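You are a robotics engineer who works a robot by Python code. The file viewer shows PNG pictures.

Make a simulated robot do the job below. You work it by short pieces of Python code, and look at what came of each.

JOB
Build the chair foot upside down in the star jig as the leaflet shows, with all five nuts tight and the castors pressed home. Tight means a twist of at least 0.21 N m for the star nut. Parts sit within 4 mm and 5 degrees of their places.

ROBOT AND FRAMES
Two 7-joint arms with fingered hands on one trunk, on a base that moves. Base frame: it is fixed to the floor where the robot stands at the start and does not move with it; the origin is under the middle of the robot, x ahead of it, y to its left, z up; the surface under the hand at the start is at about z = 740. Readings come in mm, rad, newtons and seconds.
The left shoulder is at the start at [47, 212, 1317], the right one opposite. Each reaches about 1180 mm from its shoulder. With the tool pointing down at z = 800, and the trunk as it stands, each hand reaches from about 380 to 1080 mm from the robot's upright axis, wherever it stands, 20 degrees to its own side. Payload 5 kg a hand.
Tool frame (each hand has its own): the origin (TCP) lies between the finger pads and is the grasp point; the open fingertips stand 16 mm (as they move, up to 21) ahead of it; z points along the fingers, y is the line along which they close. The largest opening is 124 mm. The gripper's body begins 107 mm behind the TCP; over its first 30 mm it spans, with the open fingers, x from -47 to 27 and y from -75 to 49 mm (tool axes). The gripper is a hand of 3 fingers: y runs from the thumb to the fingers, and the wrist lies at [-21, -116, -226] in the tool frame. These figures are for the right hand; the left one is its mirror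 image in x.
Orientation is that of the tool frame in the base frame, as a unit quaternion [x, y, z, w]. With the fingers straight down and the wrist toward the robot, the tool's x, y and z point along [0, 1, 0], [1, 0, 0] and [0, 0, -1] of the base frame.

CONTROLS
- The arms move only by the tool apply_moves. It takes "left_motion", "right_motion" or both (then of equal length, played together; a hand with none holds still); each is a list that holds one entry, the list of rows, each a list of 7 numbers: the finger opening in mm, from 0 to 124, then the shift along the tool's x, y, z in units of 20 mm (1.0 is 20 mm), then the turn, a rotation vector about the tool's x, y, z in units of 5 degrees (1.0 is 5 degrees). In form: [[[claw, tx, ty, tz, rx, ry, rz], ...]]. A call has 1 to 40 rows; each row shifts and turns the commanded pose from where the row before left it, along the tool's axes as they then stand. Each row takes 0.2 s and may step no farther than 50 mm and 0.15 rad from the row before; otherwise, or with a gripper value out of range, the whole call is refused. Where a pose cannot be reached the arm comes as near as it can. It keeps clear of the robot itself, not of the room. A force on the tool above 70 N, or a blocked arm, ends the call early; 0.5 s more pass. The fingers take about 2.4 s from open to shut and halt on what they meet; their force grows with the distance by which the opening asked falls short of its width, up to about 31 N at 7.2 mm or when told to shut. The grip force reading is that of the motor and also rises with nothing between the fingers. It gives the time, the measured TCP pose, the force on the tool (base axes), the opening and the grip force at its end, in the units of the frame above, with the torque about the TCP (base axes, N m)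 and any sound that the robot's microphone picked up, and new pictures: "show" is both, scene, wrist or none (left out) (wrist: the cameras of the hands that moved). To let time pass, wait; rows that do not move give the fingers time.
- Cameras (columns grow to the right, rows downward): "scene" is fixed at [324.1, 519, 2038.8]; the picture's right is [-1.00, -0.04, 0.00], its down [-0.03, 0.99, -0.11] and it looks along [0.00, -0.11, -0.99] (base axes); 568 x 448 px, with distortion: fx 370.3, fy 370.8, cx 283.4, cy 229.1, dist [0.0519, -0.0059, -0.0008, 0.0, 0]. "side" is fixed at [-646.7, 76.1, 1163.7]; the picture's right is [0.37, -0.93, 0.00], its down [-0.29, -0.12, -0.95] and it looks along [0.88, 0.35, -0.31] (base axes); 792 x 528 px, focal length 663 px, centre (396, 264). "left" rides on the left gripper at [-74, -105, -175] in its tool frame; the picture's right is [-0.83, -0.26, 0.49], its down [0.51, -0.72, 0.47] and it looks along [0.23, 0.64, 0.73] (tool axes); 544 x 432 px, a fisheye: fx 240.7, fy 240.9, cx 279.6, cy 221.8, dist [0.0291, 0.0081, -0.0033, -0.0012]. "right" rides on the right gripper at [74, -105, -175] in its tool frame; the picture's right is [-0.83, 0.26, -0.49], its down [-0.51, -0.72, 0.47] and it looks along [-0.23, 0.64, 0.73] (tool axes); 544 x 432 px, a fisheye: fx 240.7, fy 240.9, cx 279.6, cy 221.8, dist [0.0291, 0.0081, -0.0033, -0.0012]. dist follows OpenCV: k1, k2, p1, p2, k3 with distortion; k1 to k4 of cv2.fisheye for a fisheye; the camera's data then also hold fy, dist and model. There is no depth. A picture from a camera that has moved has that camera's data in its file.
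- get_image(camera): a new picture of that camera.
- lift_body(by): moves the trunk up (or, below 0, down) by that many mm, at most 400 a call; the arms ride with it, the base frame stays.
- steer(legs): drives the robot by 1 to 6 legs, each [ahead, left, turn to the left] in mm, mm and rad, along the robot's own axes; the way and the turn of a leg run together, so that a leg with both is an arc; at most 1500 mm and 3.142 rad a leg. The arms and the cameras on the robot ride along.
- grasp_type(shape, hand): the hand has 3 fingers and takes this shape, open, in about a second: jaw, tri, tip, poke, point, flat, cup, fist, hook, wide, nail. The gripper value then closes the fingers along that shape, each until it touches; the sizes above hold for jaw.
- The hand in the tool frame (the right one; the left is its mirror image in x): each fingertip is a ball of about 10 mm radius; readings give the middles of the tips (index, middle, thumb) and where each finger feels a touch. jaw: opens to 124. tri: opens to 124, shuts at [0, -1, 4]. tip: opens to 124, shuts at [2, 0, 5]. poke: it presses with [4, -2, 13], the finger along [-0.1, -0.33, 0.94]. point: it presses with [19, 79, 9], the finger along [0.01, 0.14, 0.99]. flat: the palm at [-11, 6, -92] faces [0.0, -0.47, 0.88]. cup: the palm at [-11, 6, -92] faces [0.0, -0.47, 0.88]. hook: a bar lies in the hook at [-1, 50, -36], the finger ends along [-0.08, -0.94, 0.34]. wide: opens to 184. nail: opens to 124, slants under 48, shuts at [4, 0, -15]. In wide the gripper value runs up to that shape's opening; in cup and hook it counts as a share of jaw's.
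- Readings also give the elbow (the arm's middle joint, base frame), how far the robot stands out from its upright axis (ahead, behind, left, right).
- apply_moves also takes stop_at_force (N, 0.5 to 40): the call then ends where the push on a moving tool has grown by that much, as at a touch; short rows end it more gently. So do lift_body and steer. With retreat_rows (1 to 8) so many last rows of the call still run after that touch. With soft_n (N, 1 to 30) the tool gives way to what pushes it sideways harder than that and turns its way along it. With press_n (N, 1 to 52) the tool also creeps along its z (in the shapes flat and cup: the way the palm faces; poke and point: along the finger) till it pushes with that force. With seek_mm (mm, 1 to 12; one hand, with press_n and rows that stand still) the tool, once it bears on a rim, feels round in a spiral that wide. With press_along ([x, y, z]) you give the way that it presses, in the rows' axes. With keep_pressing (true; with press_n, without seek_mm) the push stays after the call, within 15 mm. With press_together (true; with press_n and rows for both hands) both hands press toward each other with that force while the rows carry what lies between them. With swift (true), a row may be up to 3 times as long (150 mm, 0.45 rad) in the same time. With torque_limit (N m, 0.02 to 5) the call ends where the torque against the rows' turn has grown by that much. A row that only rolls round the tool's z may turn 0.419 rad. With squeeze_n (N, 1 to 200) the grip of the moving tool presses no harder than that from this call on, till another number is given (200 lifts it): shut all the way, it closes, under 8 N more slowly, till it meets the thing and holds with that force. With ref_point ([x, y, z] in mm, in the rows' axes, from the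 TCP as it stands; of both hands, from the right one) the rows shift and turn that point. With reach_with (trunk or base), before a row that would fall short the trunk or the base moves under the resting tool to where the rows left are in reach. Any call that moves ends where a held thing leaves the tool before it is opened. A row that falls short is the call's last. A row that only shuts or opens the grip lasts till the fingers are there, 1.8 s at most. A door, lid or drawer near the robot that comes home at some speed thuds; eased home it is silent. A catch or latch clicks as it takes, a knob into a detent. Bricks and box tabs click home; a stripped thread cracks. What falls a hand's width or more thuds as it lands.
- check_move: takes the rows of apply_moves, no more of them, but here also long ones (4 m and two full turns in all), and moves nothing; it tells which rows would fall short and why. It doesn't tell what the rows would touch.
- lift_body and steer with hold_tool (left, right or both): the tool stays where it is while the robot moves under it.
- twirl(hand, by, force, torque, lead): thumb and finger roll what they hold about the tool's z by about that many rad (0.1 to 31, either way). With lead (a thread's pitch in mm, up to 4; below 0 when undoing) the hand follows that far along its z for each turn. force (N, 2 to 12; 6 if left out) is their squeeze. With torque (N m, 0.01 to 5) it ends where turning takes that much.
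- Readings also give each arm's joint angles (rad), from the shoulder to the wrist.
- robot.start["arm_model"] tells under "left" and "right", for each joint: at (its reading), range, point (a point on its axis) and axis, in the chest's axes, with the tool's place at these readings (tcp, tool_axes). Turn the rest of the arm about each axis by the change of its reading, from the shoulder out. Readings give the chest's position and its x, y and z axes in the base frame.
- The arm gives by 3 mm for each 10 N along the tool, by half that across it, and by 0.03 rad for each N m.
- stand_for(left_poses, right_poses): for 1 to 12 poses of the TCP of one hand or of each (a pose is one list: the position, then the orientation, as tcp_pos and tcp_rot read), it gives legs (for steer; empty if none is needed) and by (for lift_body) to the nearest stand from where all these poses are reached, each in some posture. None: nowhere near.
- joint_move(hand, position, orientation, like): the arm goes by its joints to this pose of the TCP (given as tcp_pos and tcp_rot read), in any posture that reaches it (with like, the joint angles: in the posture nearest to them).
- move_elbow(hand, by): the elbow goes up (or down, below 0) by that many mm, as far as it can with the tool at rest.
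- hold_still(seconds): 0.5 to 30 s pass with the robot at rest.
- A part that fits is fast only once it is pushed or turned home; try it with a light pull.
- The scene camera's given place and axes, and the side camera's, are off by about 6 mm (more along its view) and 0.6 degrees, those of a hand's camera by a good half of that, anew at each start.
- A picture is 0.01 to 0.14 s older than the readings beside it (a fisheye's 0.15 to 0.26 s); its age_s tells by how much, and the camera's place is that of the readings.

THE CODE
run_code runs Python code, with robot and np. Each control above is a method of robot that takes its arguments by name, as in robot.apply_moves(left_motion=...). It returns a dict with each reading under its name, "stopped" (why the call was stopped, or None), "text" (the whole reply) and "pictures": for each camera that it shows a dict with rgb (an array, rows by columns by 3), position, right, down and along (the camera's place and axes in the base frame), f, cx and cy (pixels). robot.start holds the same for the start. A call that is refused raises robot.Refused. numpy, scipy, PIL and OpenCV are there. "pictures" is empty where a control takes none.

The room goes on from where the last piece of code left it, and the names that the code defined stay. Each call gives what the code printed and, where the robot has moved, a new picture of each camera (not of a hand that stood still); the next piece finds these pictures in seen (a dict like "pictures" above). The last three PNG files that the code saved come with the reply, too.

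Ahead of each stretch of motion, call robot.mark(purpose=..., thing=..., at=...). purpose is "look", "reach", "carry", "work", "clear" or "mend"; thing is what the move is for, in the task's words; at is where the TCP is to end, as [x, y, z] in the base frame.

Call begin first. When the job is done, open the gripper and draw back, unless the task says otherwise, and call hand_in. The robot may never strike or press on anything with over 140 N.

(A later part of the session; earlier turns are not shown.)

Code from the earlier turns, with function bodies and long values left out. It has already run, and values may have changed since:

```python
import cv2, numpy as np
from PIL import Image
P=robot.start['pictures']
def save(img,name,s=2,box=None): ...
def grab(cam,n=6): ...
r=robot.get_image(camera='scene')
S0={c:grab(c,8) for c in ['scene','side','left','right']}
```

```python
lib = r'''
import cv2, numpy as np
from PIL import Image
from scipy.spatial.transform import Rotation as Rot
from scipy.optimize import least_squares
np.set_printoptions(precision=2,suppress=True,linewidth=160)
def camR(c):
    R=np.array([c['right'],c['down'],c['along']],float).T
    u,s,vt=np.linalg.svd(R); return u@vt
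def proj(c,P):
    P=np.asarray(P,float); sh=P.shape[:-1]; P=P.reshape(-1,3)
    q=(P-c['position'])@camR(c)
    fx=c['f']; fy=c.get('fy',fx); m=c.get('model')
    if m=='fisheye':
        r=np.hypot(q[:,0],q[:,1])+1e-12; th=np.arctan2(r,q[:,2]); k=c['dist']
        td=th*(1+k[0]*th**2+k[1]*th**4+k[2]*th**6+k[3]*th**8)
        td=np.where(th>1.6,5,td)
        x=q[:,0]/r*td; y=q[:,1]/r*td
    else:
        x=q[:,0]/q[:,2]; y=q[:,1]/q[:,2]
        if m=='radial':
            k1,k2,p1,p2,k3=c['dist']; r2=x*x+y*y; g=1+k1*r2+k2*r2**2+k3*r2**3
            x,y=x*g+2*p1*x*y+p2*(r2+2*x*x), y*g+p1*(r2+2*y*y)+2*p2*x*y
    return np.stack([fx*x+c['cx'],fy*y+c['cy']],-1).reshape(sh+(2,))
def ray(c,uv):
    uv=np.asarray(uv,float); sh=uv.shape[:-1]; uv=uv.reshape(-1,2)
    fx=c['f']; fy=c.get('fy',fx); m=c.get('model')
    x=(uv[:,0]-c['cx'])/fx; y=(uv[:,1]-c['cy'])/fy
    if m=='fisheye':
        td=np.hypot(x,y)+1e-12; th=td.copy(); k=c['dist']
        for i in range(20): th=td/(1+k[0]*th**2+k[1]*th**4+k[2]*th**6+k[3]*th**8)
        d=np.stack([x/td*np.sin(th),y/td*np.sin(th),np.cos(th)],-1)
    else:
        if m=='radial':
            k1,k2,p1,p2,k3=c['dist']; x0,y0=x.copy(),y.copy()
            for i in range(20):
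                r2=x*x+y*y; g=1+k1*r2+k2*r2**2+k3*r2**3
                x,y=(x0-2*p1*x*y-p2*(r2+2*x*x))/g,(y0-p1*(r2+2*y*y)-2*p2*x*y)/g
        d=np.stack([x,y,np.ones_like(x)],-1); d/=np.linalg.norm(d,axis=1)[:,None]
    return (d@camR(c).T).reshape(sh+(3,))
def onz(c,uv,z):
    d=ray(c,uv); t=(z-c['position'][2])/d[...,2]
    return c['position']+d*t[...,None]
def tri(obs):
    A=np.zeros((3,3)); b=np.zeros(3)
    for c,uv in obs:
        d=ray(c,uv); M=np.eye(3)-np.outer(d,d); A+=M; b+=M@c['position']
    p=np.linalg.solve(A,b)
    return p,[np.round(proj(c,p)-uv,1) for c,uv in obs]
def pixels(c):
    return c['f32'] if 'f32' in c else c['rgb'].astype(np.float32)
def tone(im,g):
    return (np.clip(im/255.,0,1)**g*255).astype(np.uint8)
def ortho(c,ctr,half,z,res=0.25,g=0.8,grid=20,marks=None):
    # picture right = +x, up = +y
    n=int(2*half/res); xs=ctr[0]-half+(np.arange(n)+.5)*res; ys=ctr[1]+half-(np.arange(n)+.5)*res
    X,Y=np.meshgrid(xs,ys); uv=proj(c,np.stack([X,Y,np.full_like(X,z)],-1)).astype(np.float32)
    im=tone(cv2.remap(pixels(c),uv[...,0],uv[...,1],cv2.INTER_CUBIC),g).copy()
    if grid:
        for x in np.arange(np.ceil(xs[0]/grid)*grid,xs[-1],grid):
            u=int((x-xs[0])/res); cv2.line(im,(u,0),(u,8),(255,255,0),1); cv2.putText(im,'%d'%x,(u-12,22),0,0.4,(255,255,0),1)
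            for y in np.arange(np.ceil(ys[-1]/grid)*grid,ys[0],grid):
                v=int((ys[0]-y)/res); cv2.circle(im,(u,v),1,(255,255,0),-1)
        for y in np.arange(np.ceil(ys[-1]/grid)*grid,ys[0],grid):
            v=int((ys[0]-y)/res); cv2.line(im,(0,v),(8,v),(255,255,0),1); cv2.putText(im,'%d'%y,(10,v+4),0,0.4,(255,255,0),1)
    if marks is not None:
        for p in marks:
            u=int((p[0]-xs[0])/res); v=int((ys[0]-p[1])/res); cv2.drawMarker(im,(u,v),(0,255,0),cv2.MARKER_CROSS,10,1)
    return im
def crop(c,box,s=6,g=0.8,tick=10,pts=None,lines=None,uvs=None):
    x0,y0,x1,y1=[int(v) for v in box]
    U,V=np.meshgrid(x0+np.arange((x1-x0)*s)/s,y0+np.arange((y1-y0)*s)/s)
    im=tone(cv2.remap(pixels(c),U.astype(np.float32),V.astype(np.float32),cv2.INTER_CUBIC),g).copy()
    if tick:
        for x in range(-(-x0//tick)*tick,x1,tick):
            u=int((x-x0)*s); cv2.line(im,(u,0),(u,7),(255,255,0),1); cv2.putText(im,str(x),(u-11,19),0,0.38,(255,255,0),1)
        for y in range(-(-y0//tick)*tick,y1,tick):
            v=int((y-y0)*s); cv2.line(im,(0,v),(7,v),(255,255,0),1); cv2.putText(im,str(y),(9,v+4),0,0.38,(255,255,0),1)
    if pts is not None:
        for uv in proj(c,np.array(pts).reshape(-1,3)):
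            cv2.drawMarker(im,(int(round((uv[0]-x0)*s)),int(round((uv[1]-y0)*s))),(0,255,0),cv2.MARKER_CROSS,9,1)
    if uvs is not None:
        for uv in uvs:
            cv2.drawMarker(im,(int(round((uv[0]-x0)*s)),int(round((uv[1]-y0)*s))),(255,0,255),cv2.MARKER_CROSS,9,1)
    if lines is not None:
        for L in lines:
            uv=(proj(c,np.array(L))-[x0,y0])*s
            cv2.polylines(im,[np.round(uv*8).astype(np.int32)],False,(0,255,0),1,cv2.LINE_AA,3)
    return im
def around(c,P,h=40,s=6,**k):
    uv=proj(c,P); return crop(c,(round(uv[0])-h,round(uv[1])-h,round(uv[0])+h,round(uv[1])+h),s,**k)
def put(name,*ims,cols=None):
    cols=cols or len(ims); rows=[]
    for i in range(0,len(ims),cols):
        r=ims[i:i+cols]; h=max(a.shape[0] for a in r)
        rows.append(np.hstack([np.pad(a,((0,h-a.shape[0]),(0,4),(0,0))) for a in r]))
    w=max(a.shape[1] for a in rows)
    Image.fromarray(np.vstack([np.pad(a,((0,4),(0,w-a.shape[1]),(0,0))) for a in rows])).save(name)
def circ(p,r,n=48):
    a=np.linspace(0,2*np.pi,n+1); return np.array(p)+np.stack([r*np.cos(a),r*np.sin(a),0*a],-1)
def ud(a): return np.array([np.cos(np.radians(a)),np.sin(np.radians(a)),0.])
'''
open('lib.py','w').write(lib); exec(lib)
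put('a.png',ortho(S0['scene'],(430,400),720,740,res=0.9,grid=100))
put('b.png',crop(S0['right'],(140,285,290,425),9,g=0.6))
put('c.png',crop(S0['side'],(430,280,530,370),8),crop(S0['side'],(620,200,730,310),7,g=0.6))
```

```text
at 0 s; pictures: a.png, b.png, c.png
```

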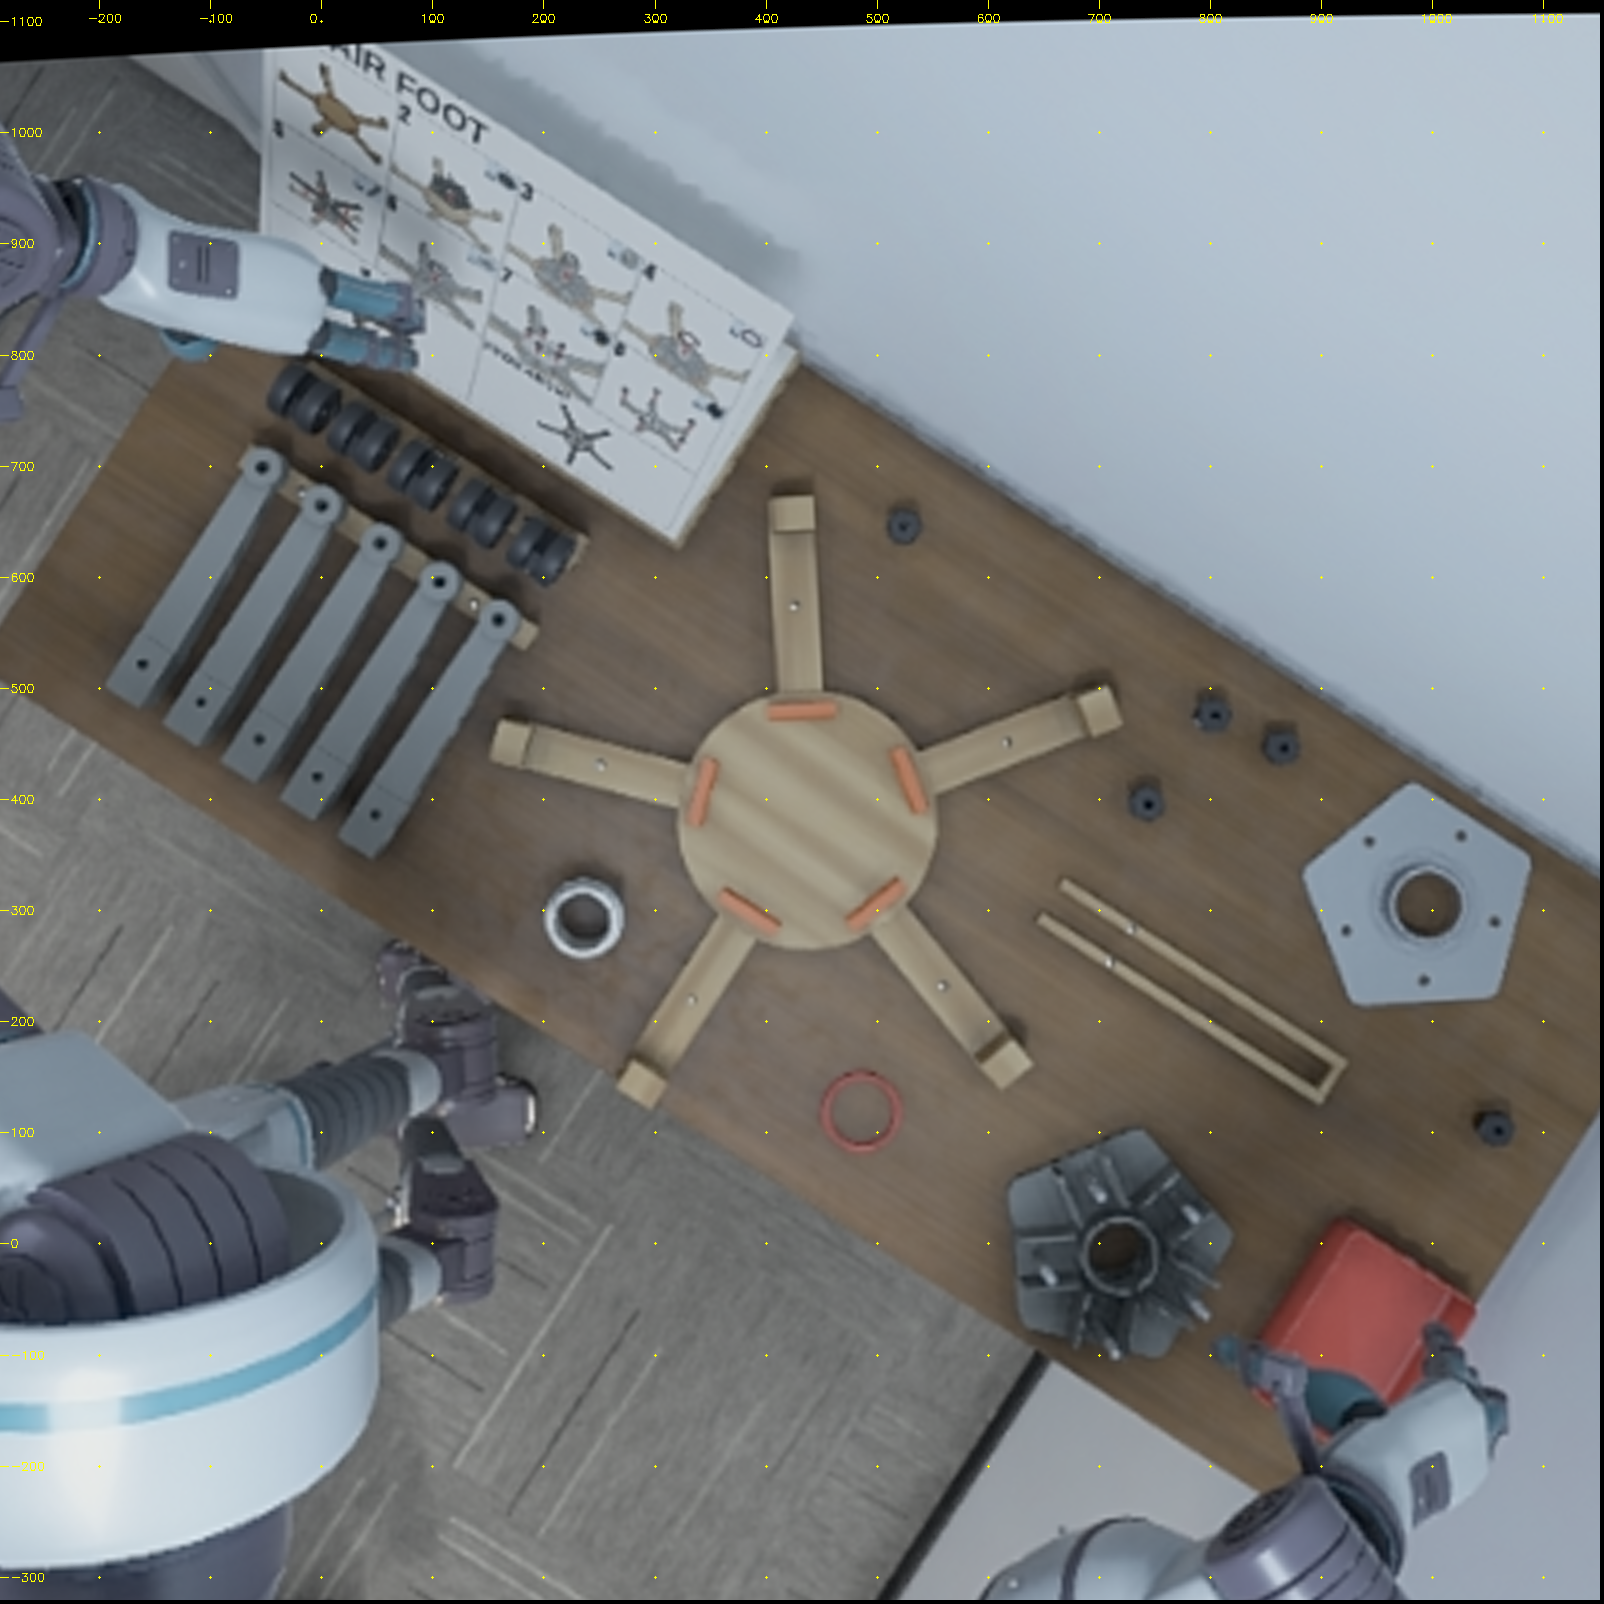

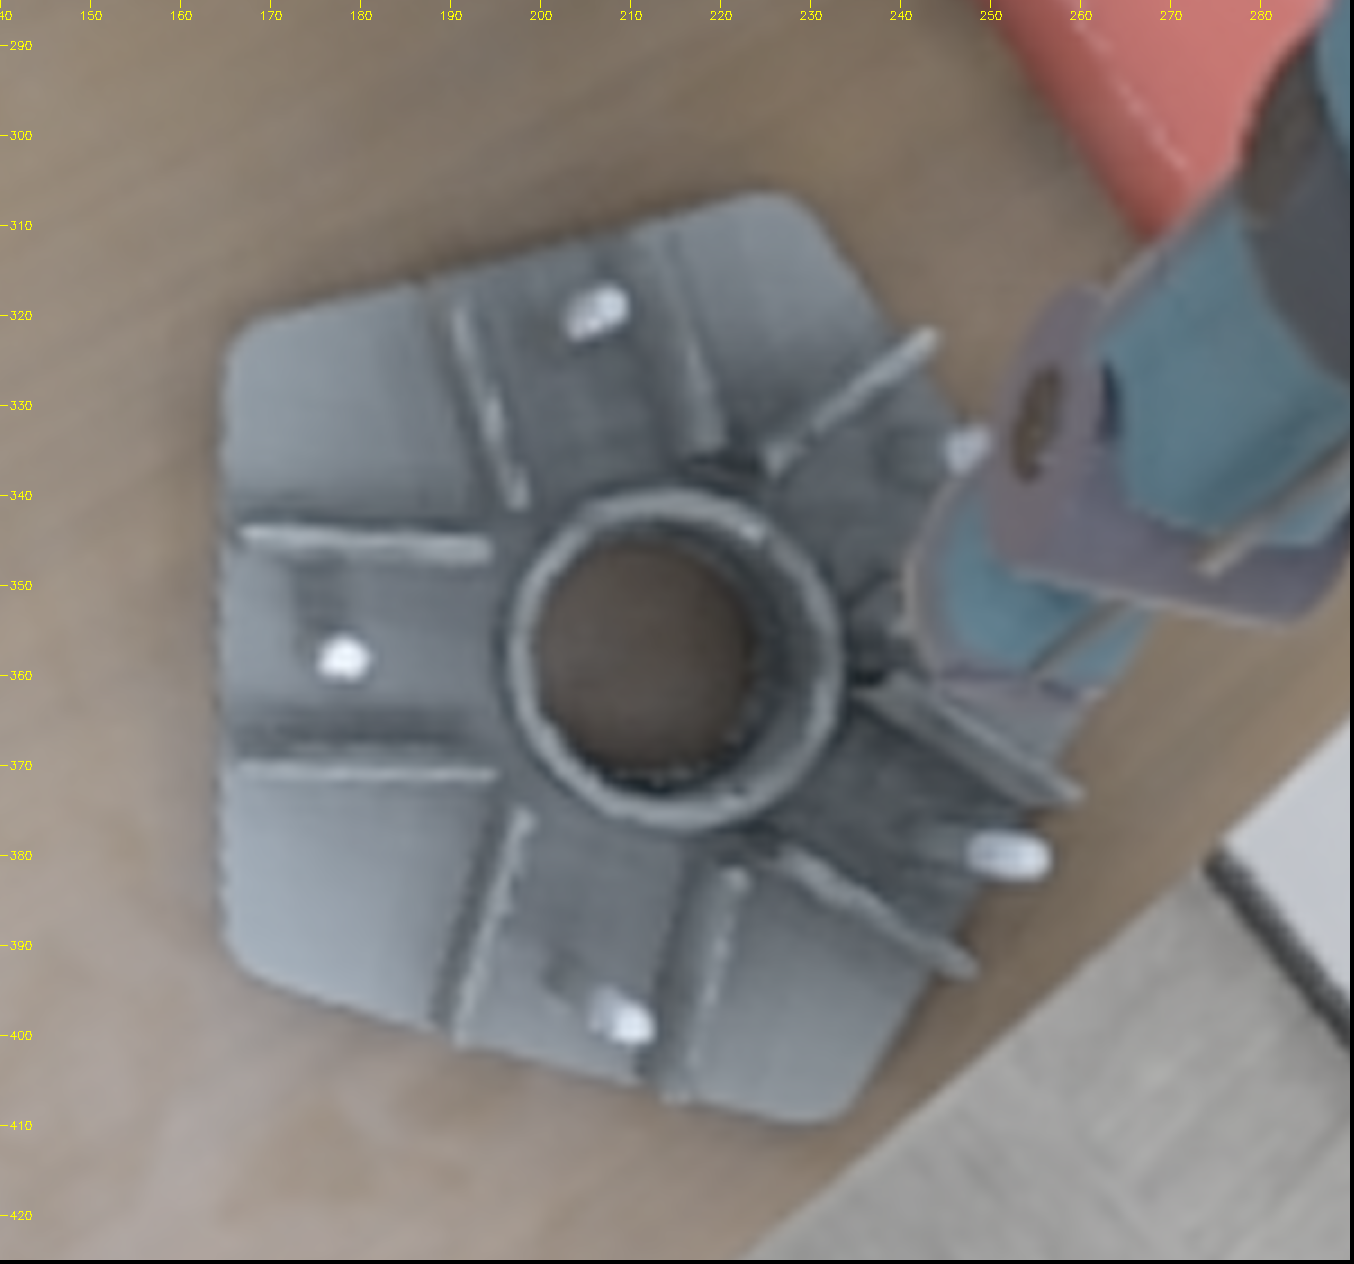

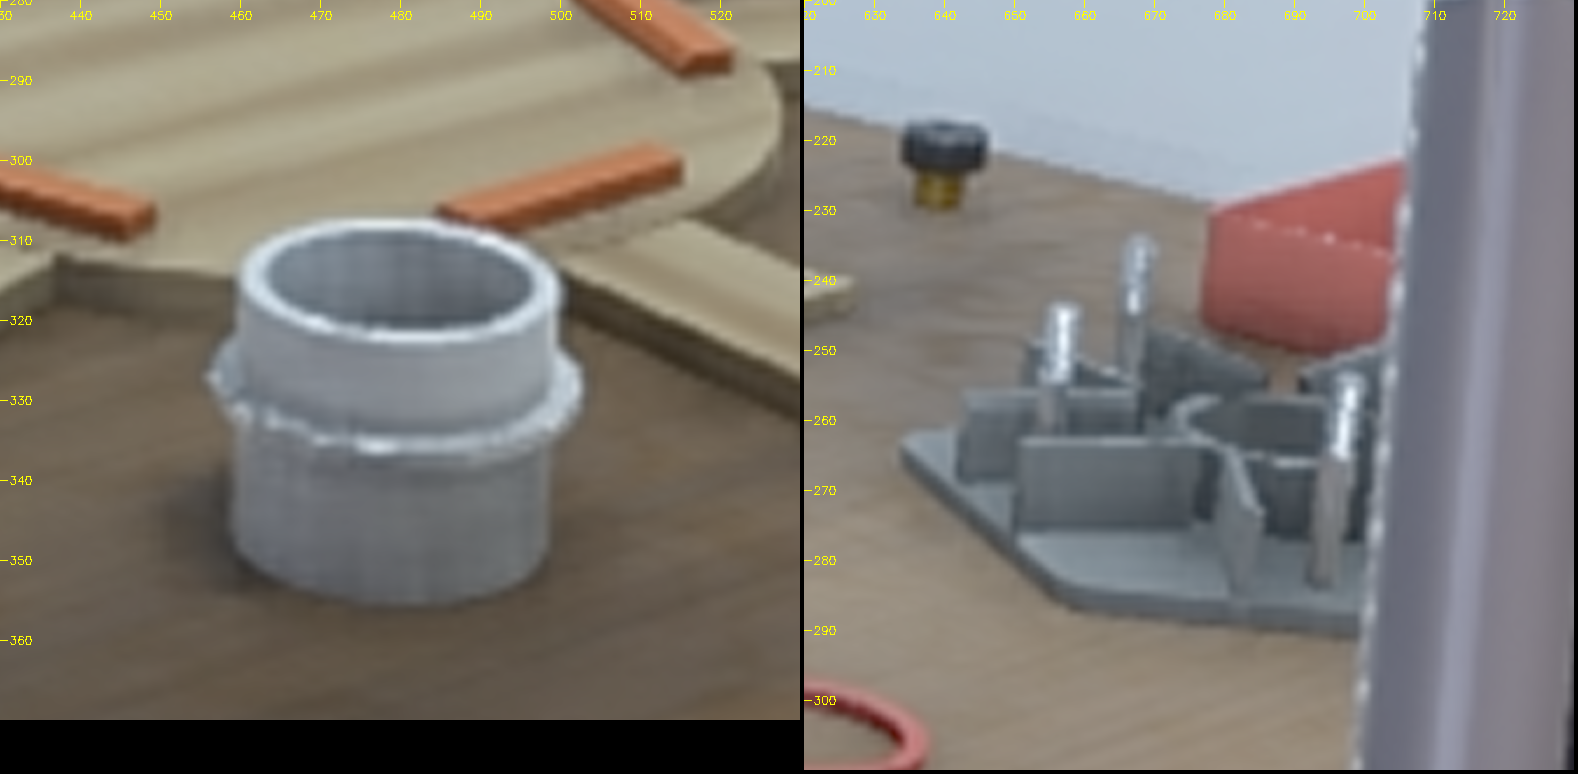

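```python
put('a.png',crop(S0['side'],(90,190,440,480),5,tick=20))
put('b.png',crop(S0['side'],(420,190,730,370),6,tick=20))
put('c.png',crop(S0['right'],(0,130,300,432),5,tick=20))
```

```text
at 0 s; pictures: a.png, b.png, c.png
```

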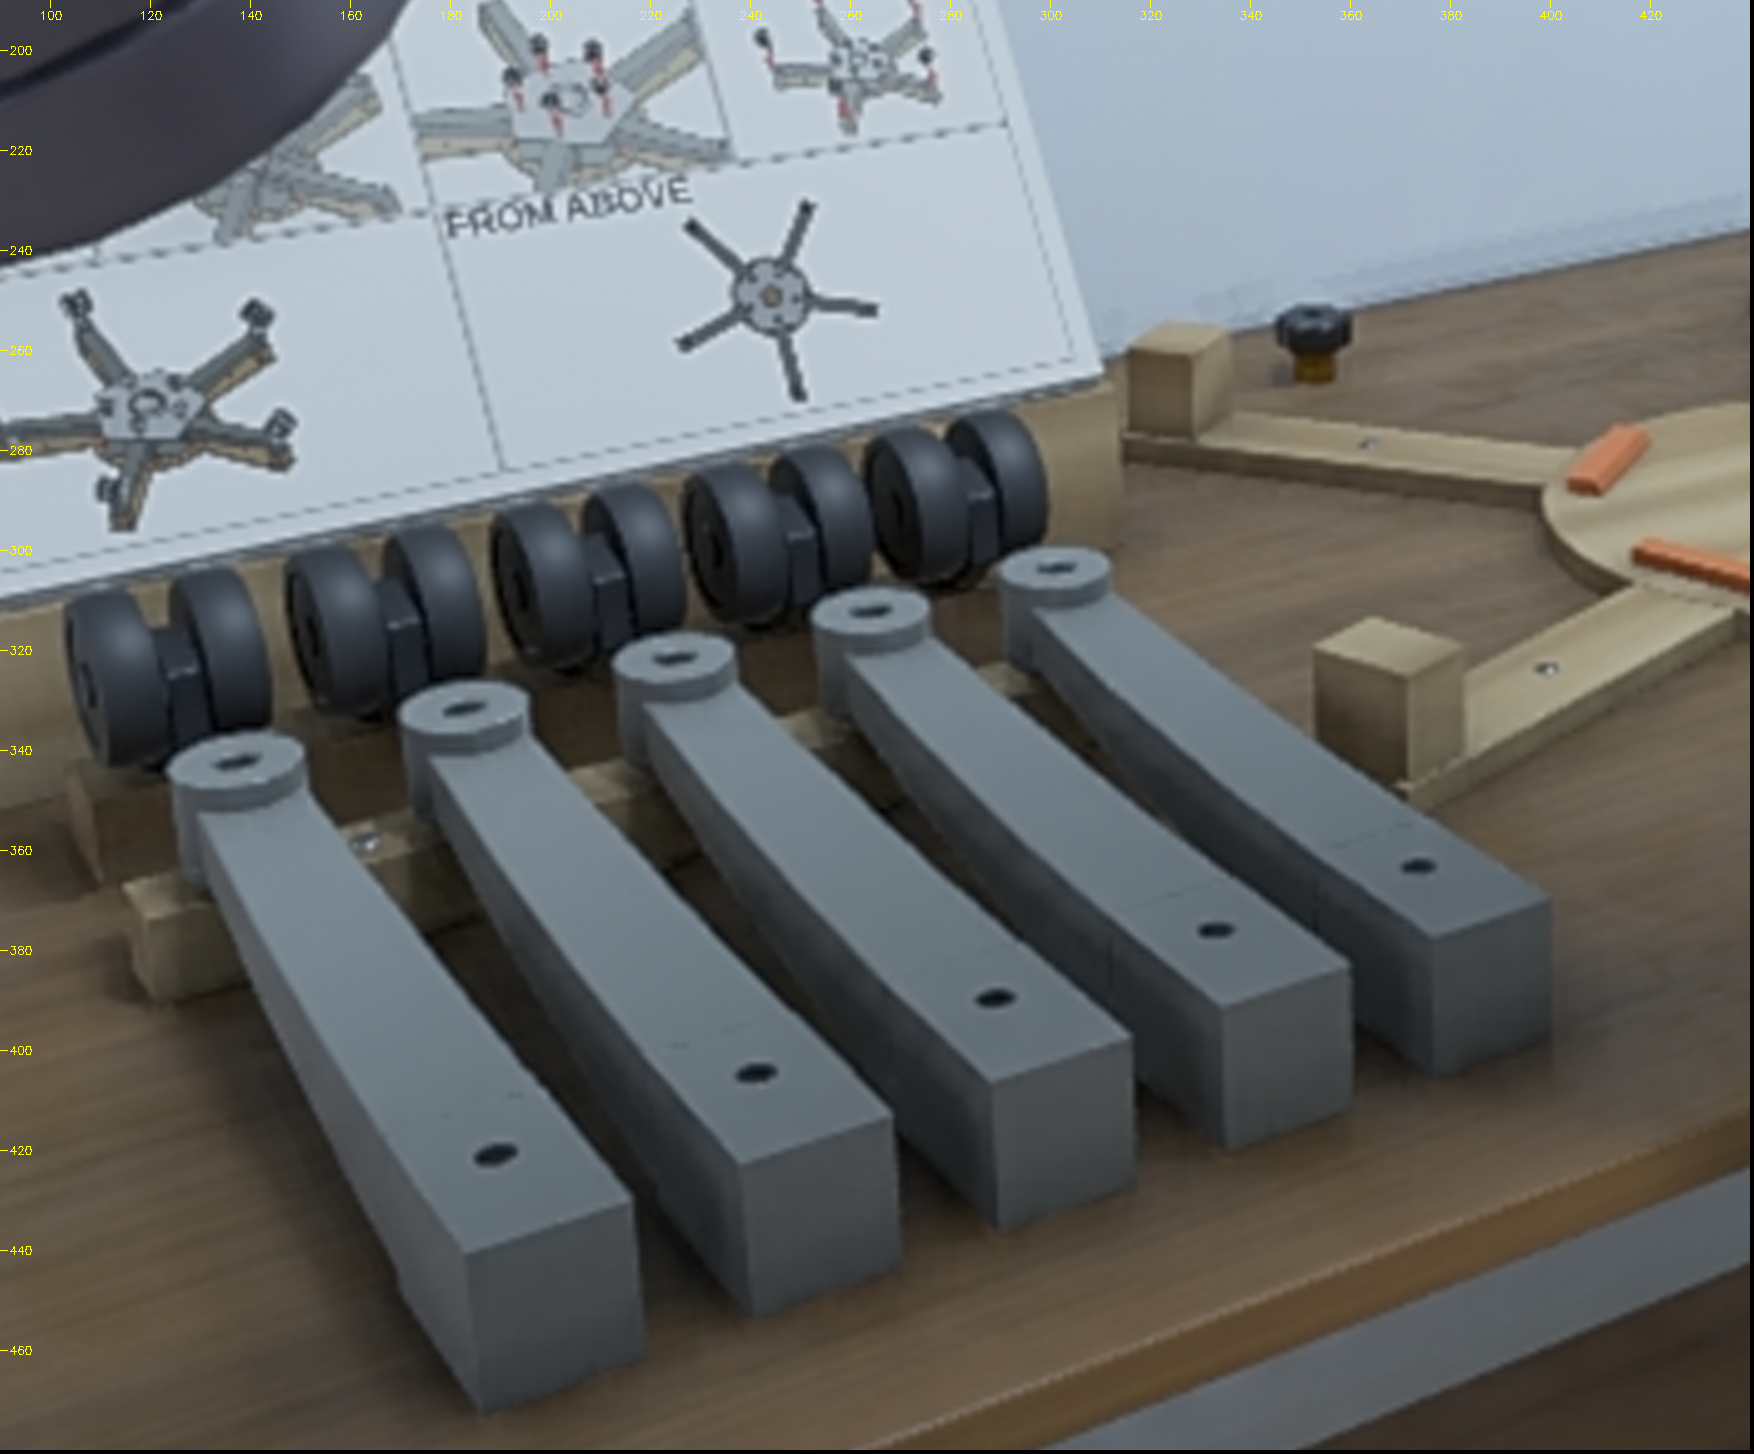

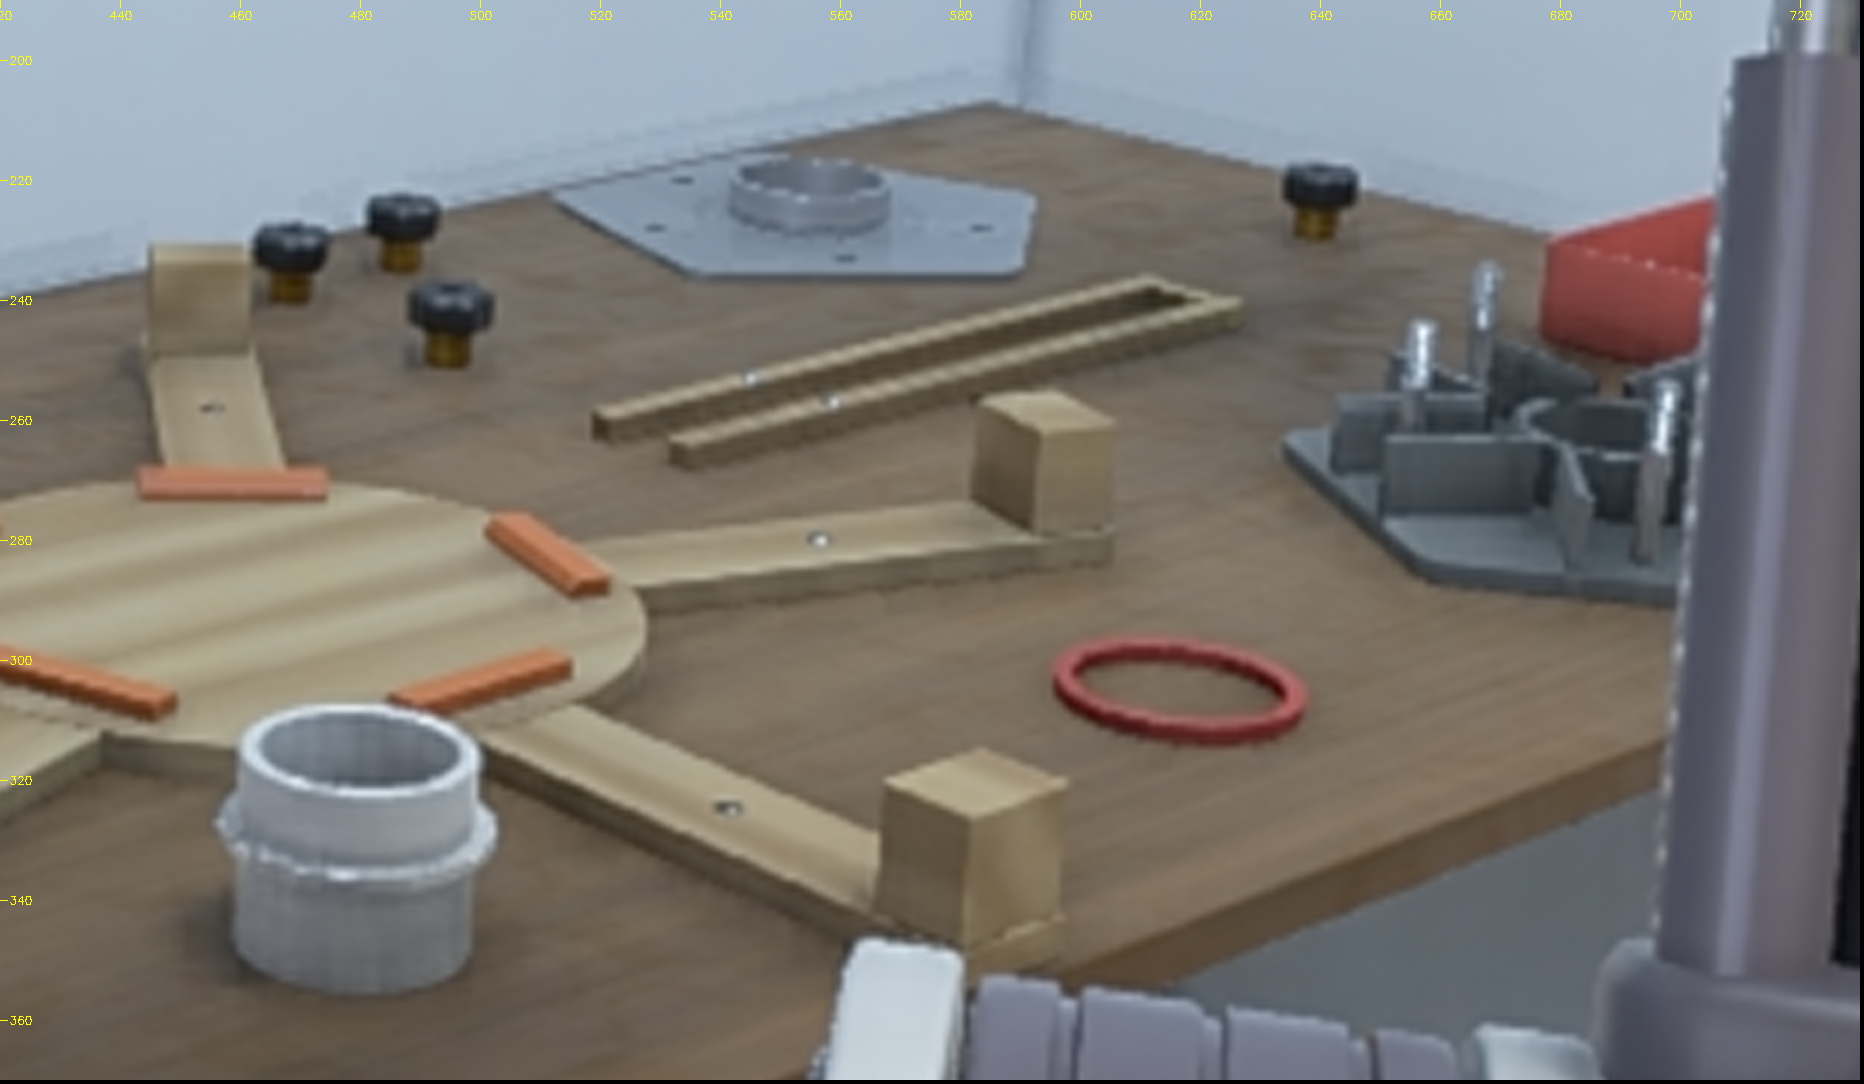

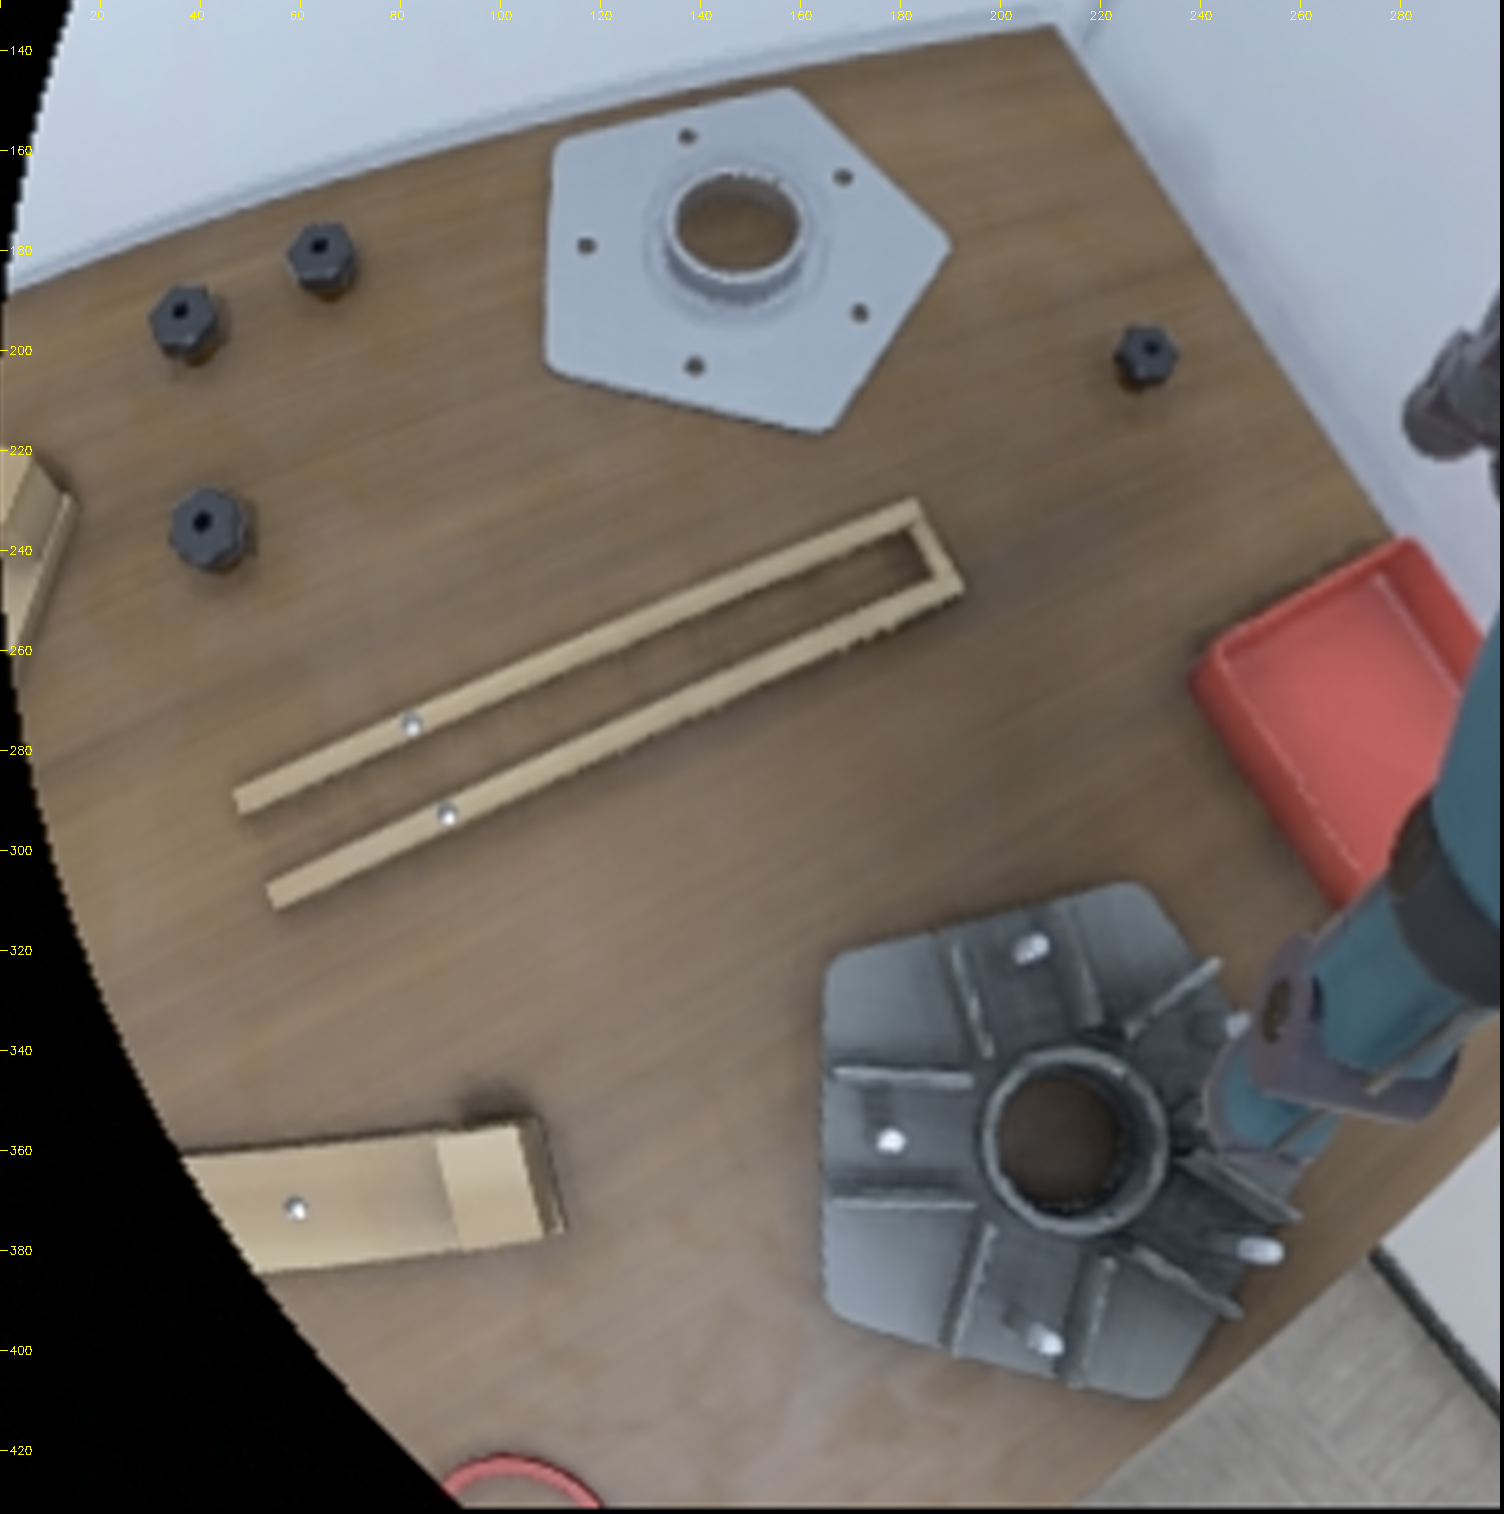

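```python
put('a.png',crop(S0['left'],(300,15,544,230),7,tick=20))
put('b.png',crop(S0['left'],(320,190,544,390),7,tick=20))
put('c.png',crop(S0['scene'],(50,80,450,360),4,tick=20))
```

```text
at 0 s; pictures: a.png, b.png, c.png
```

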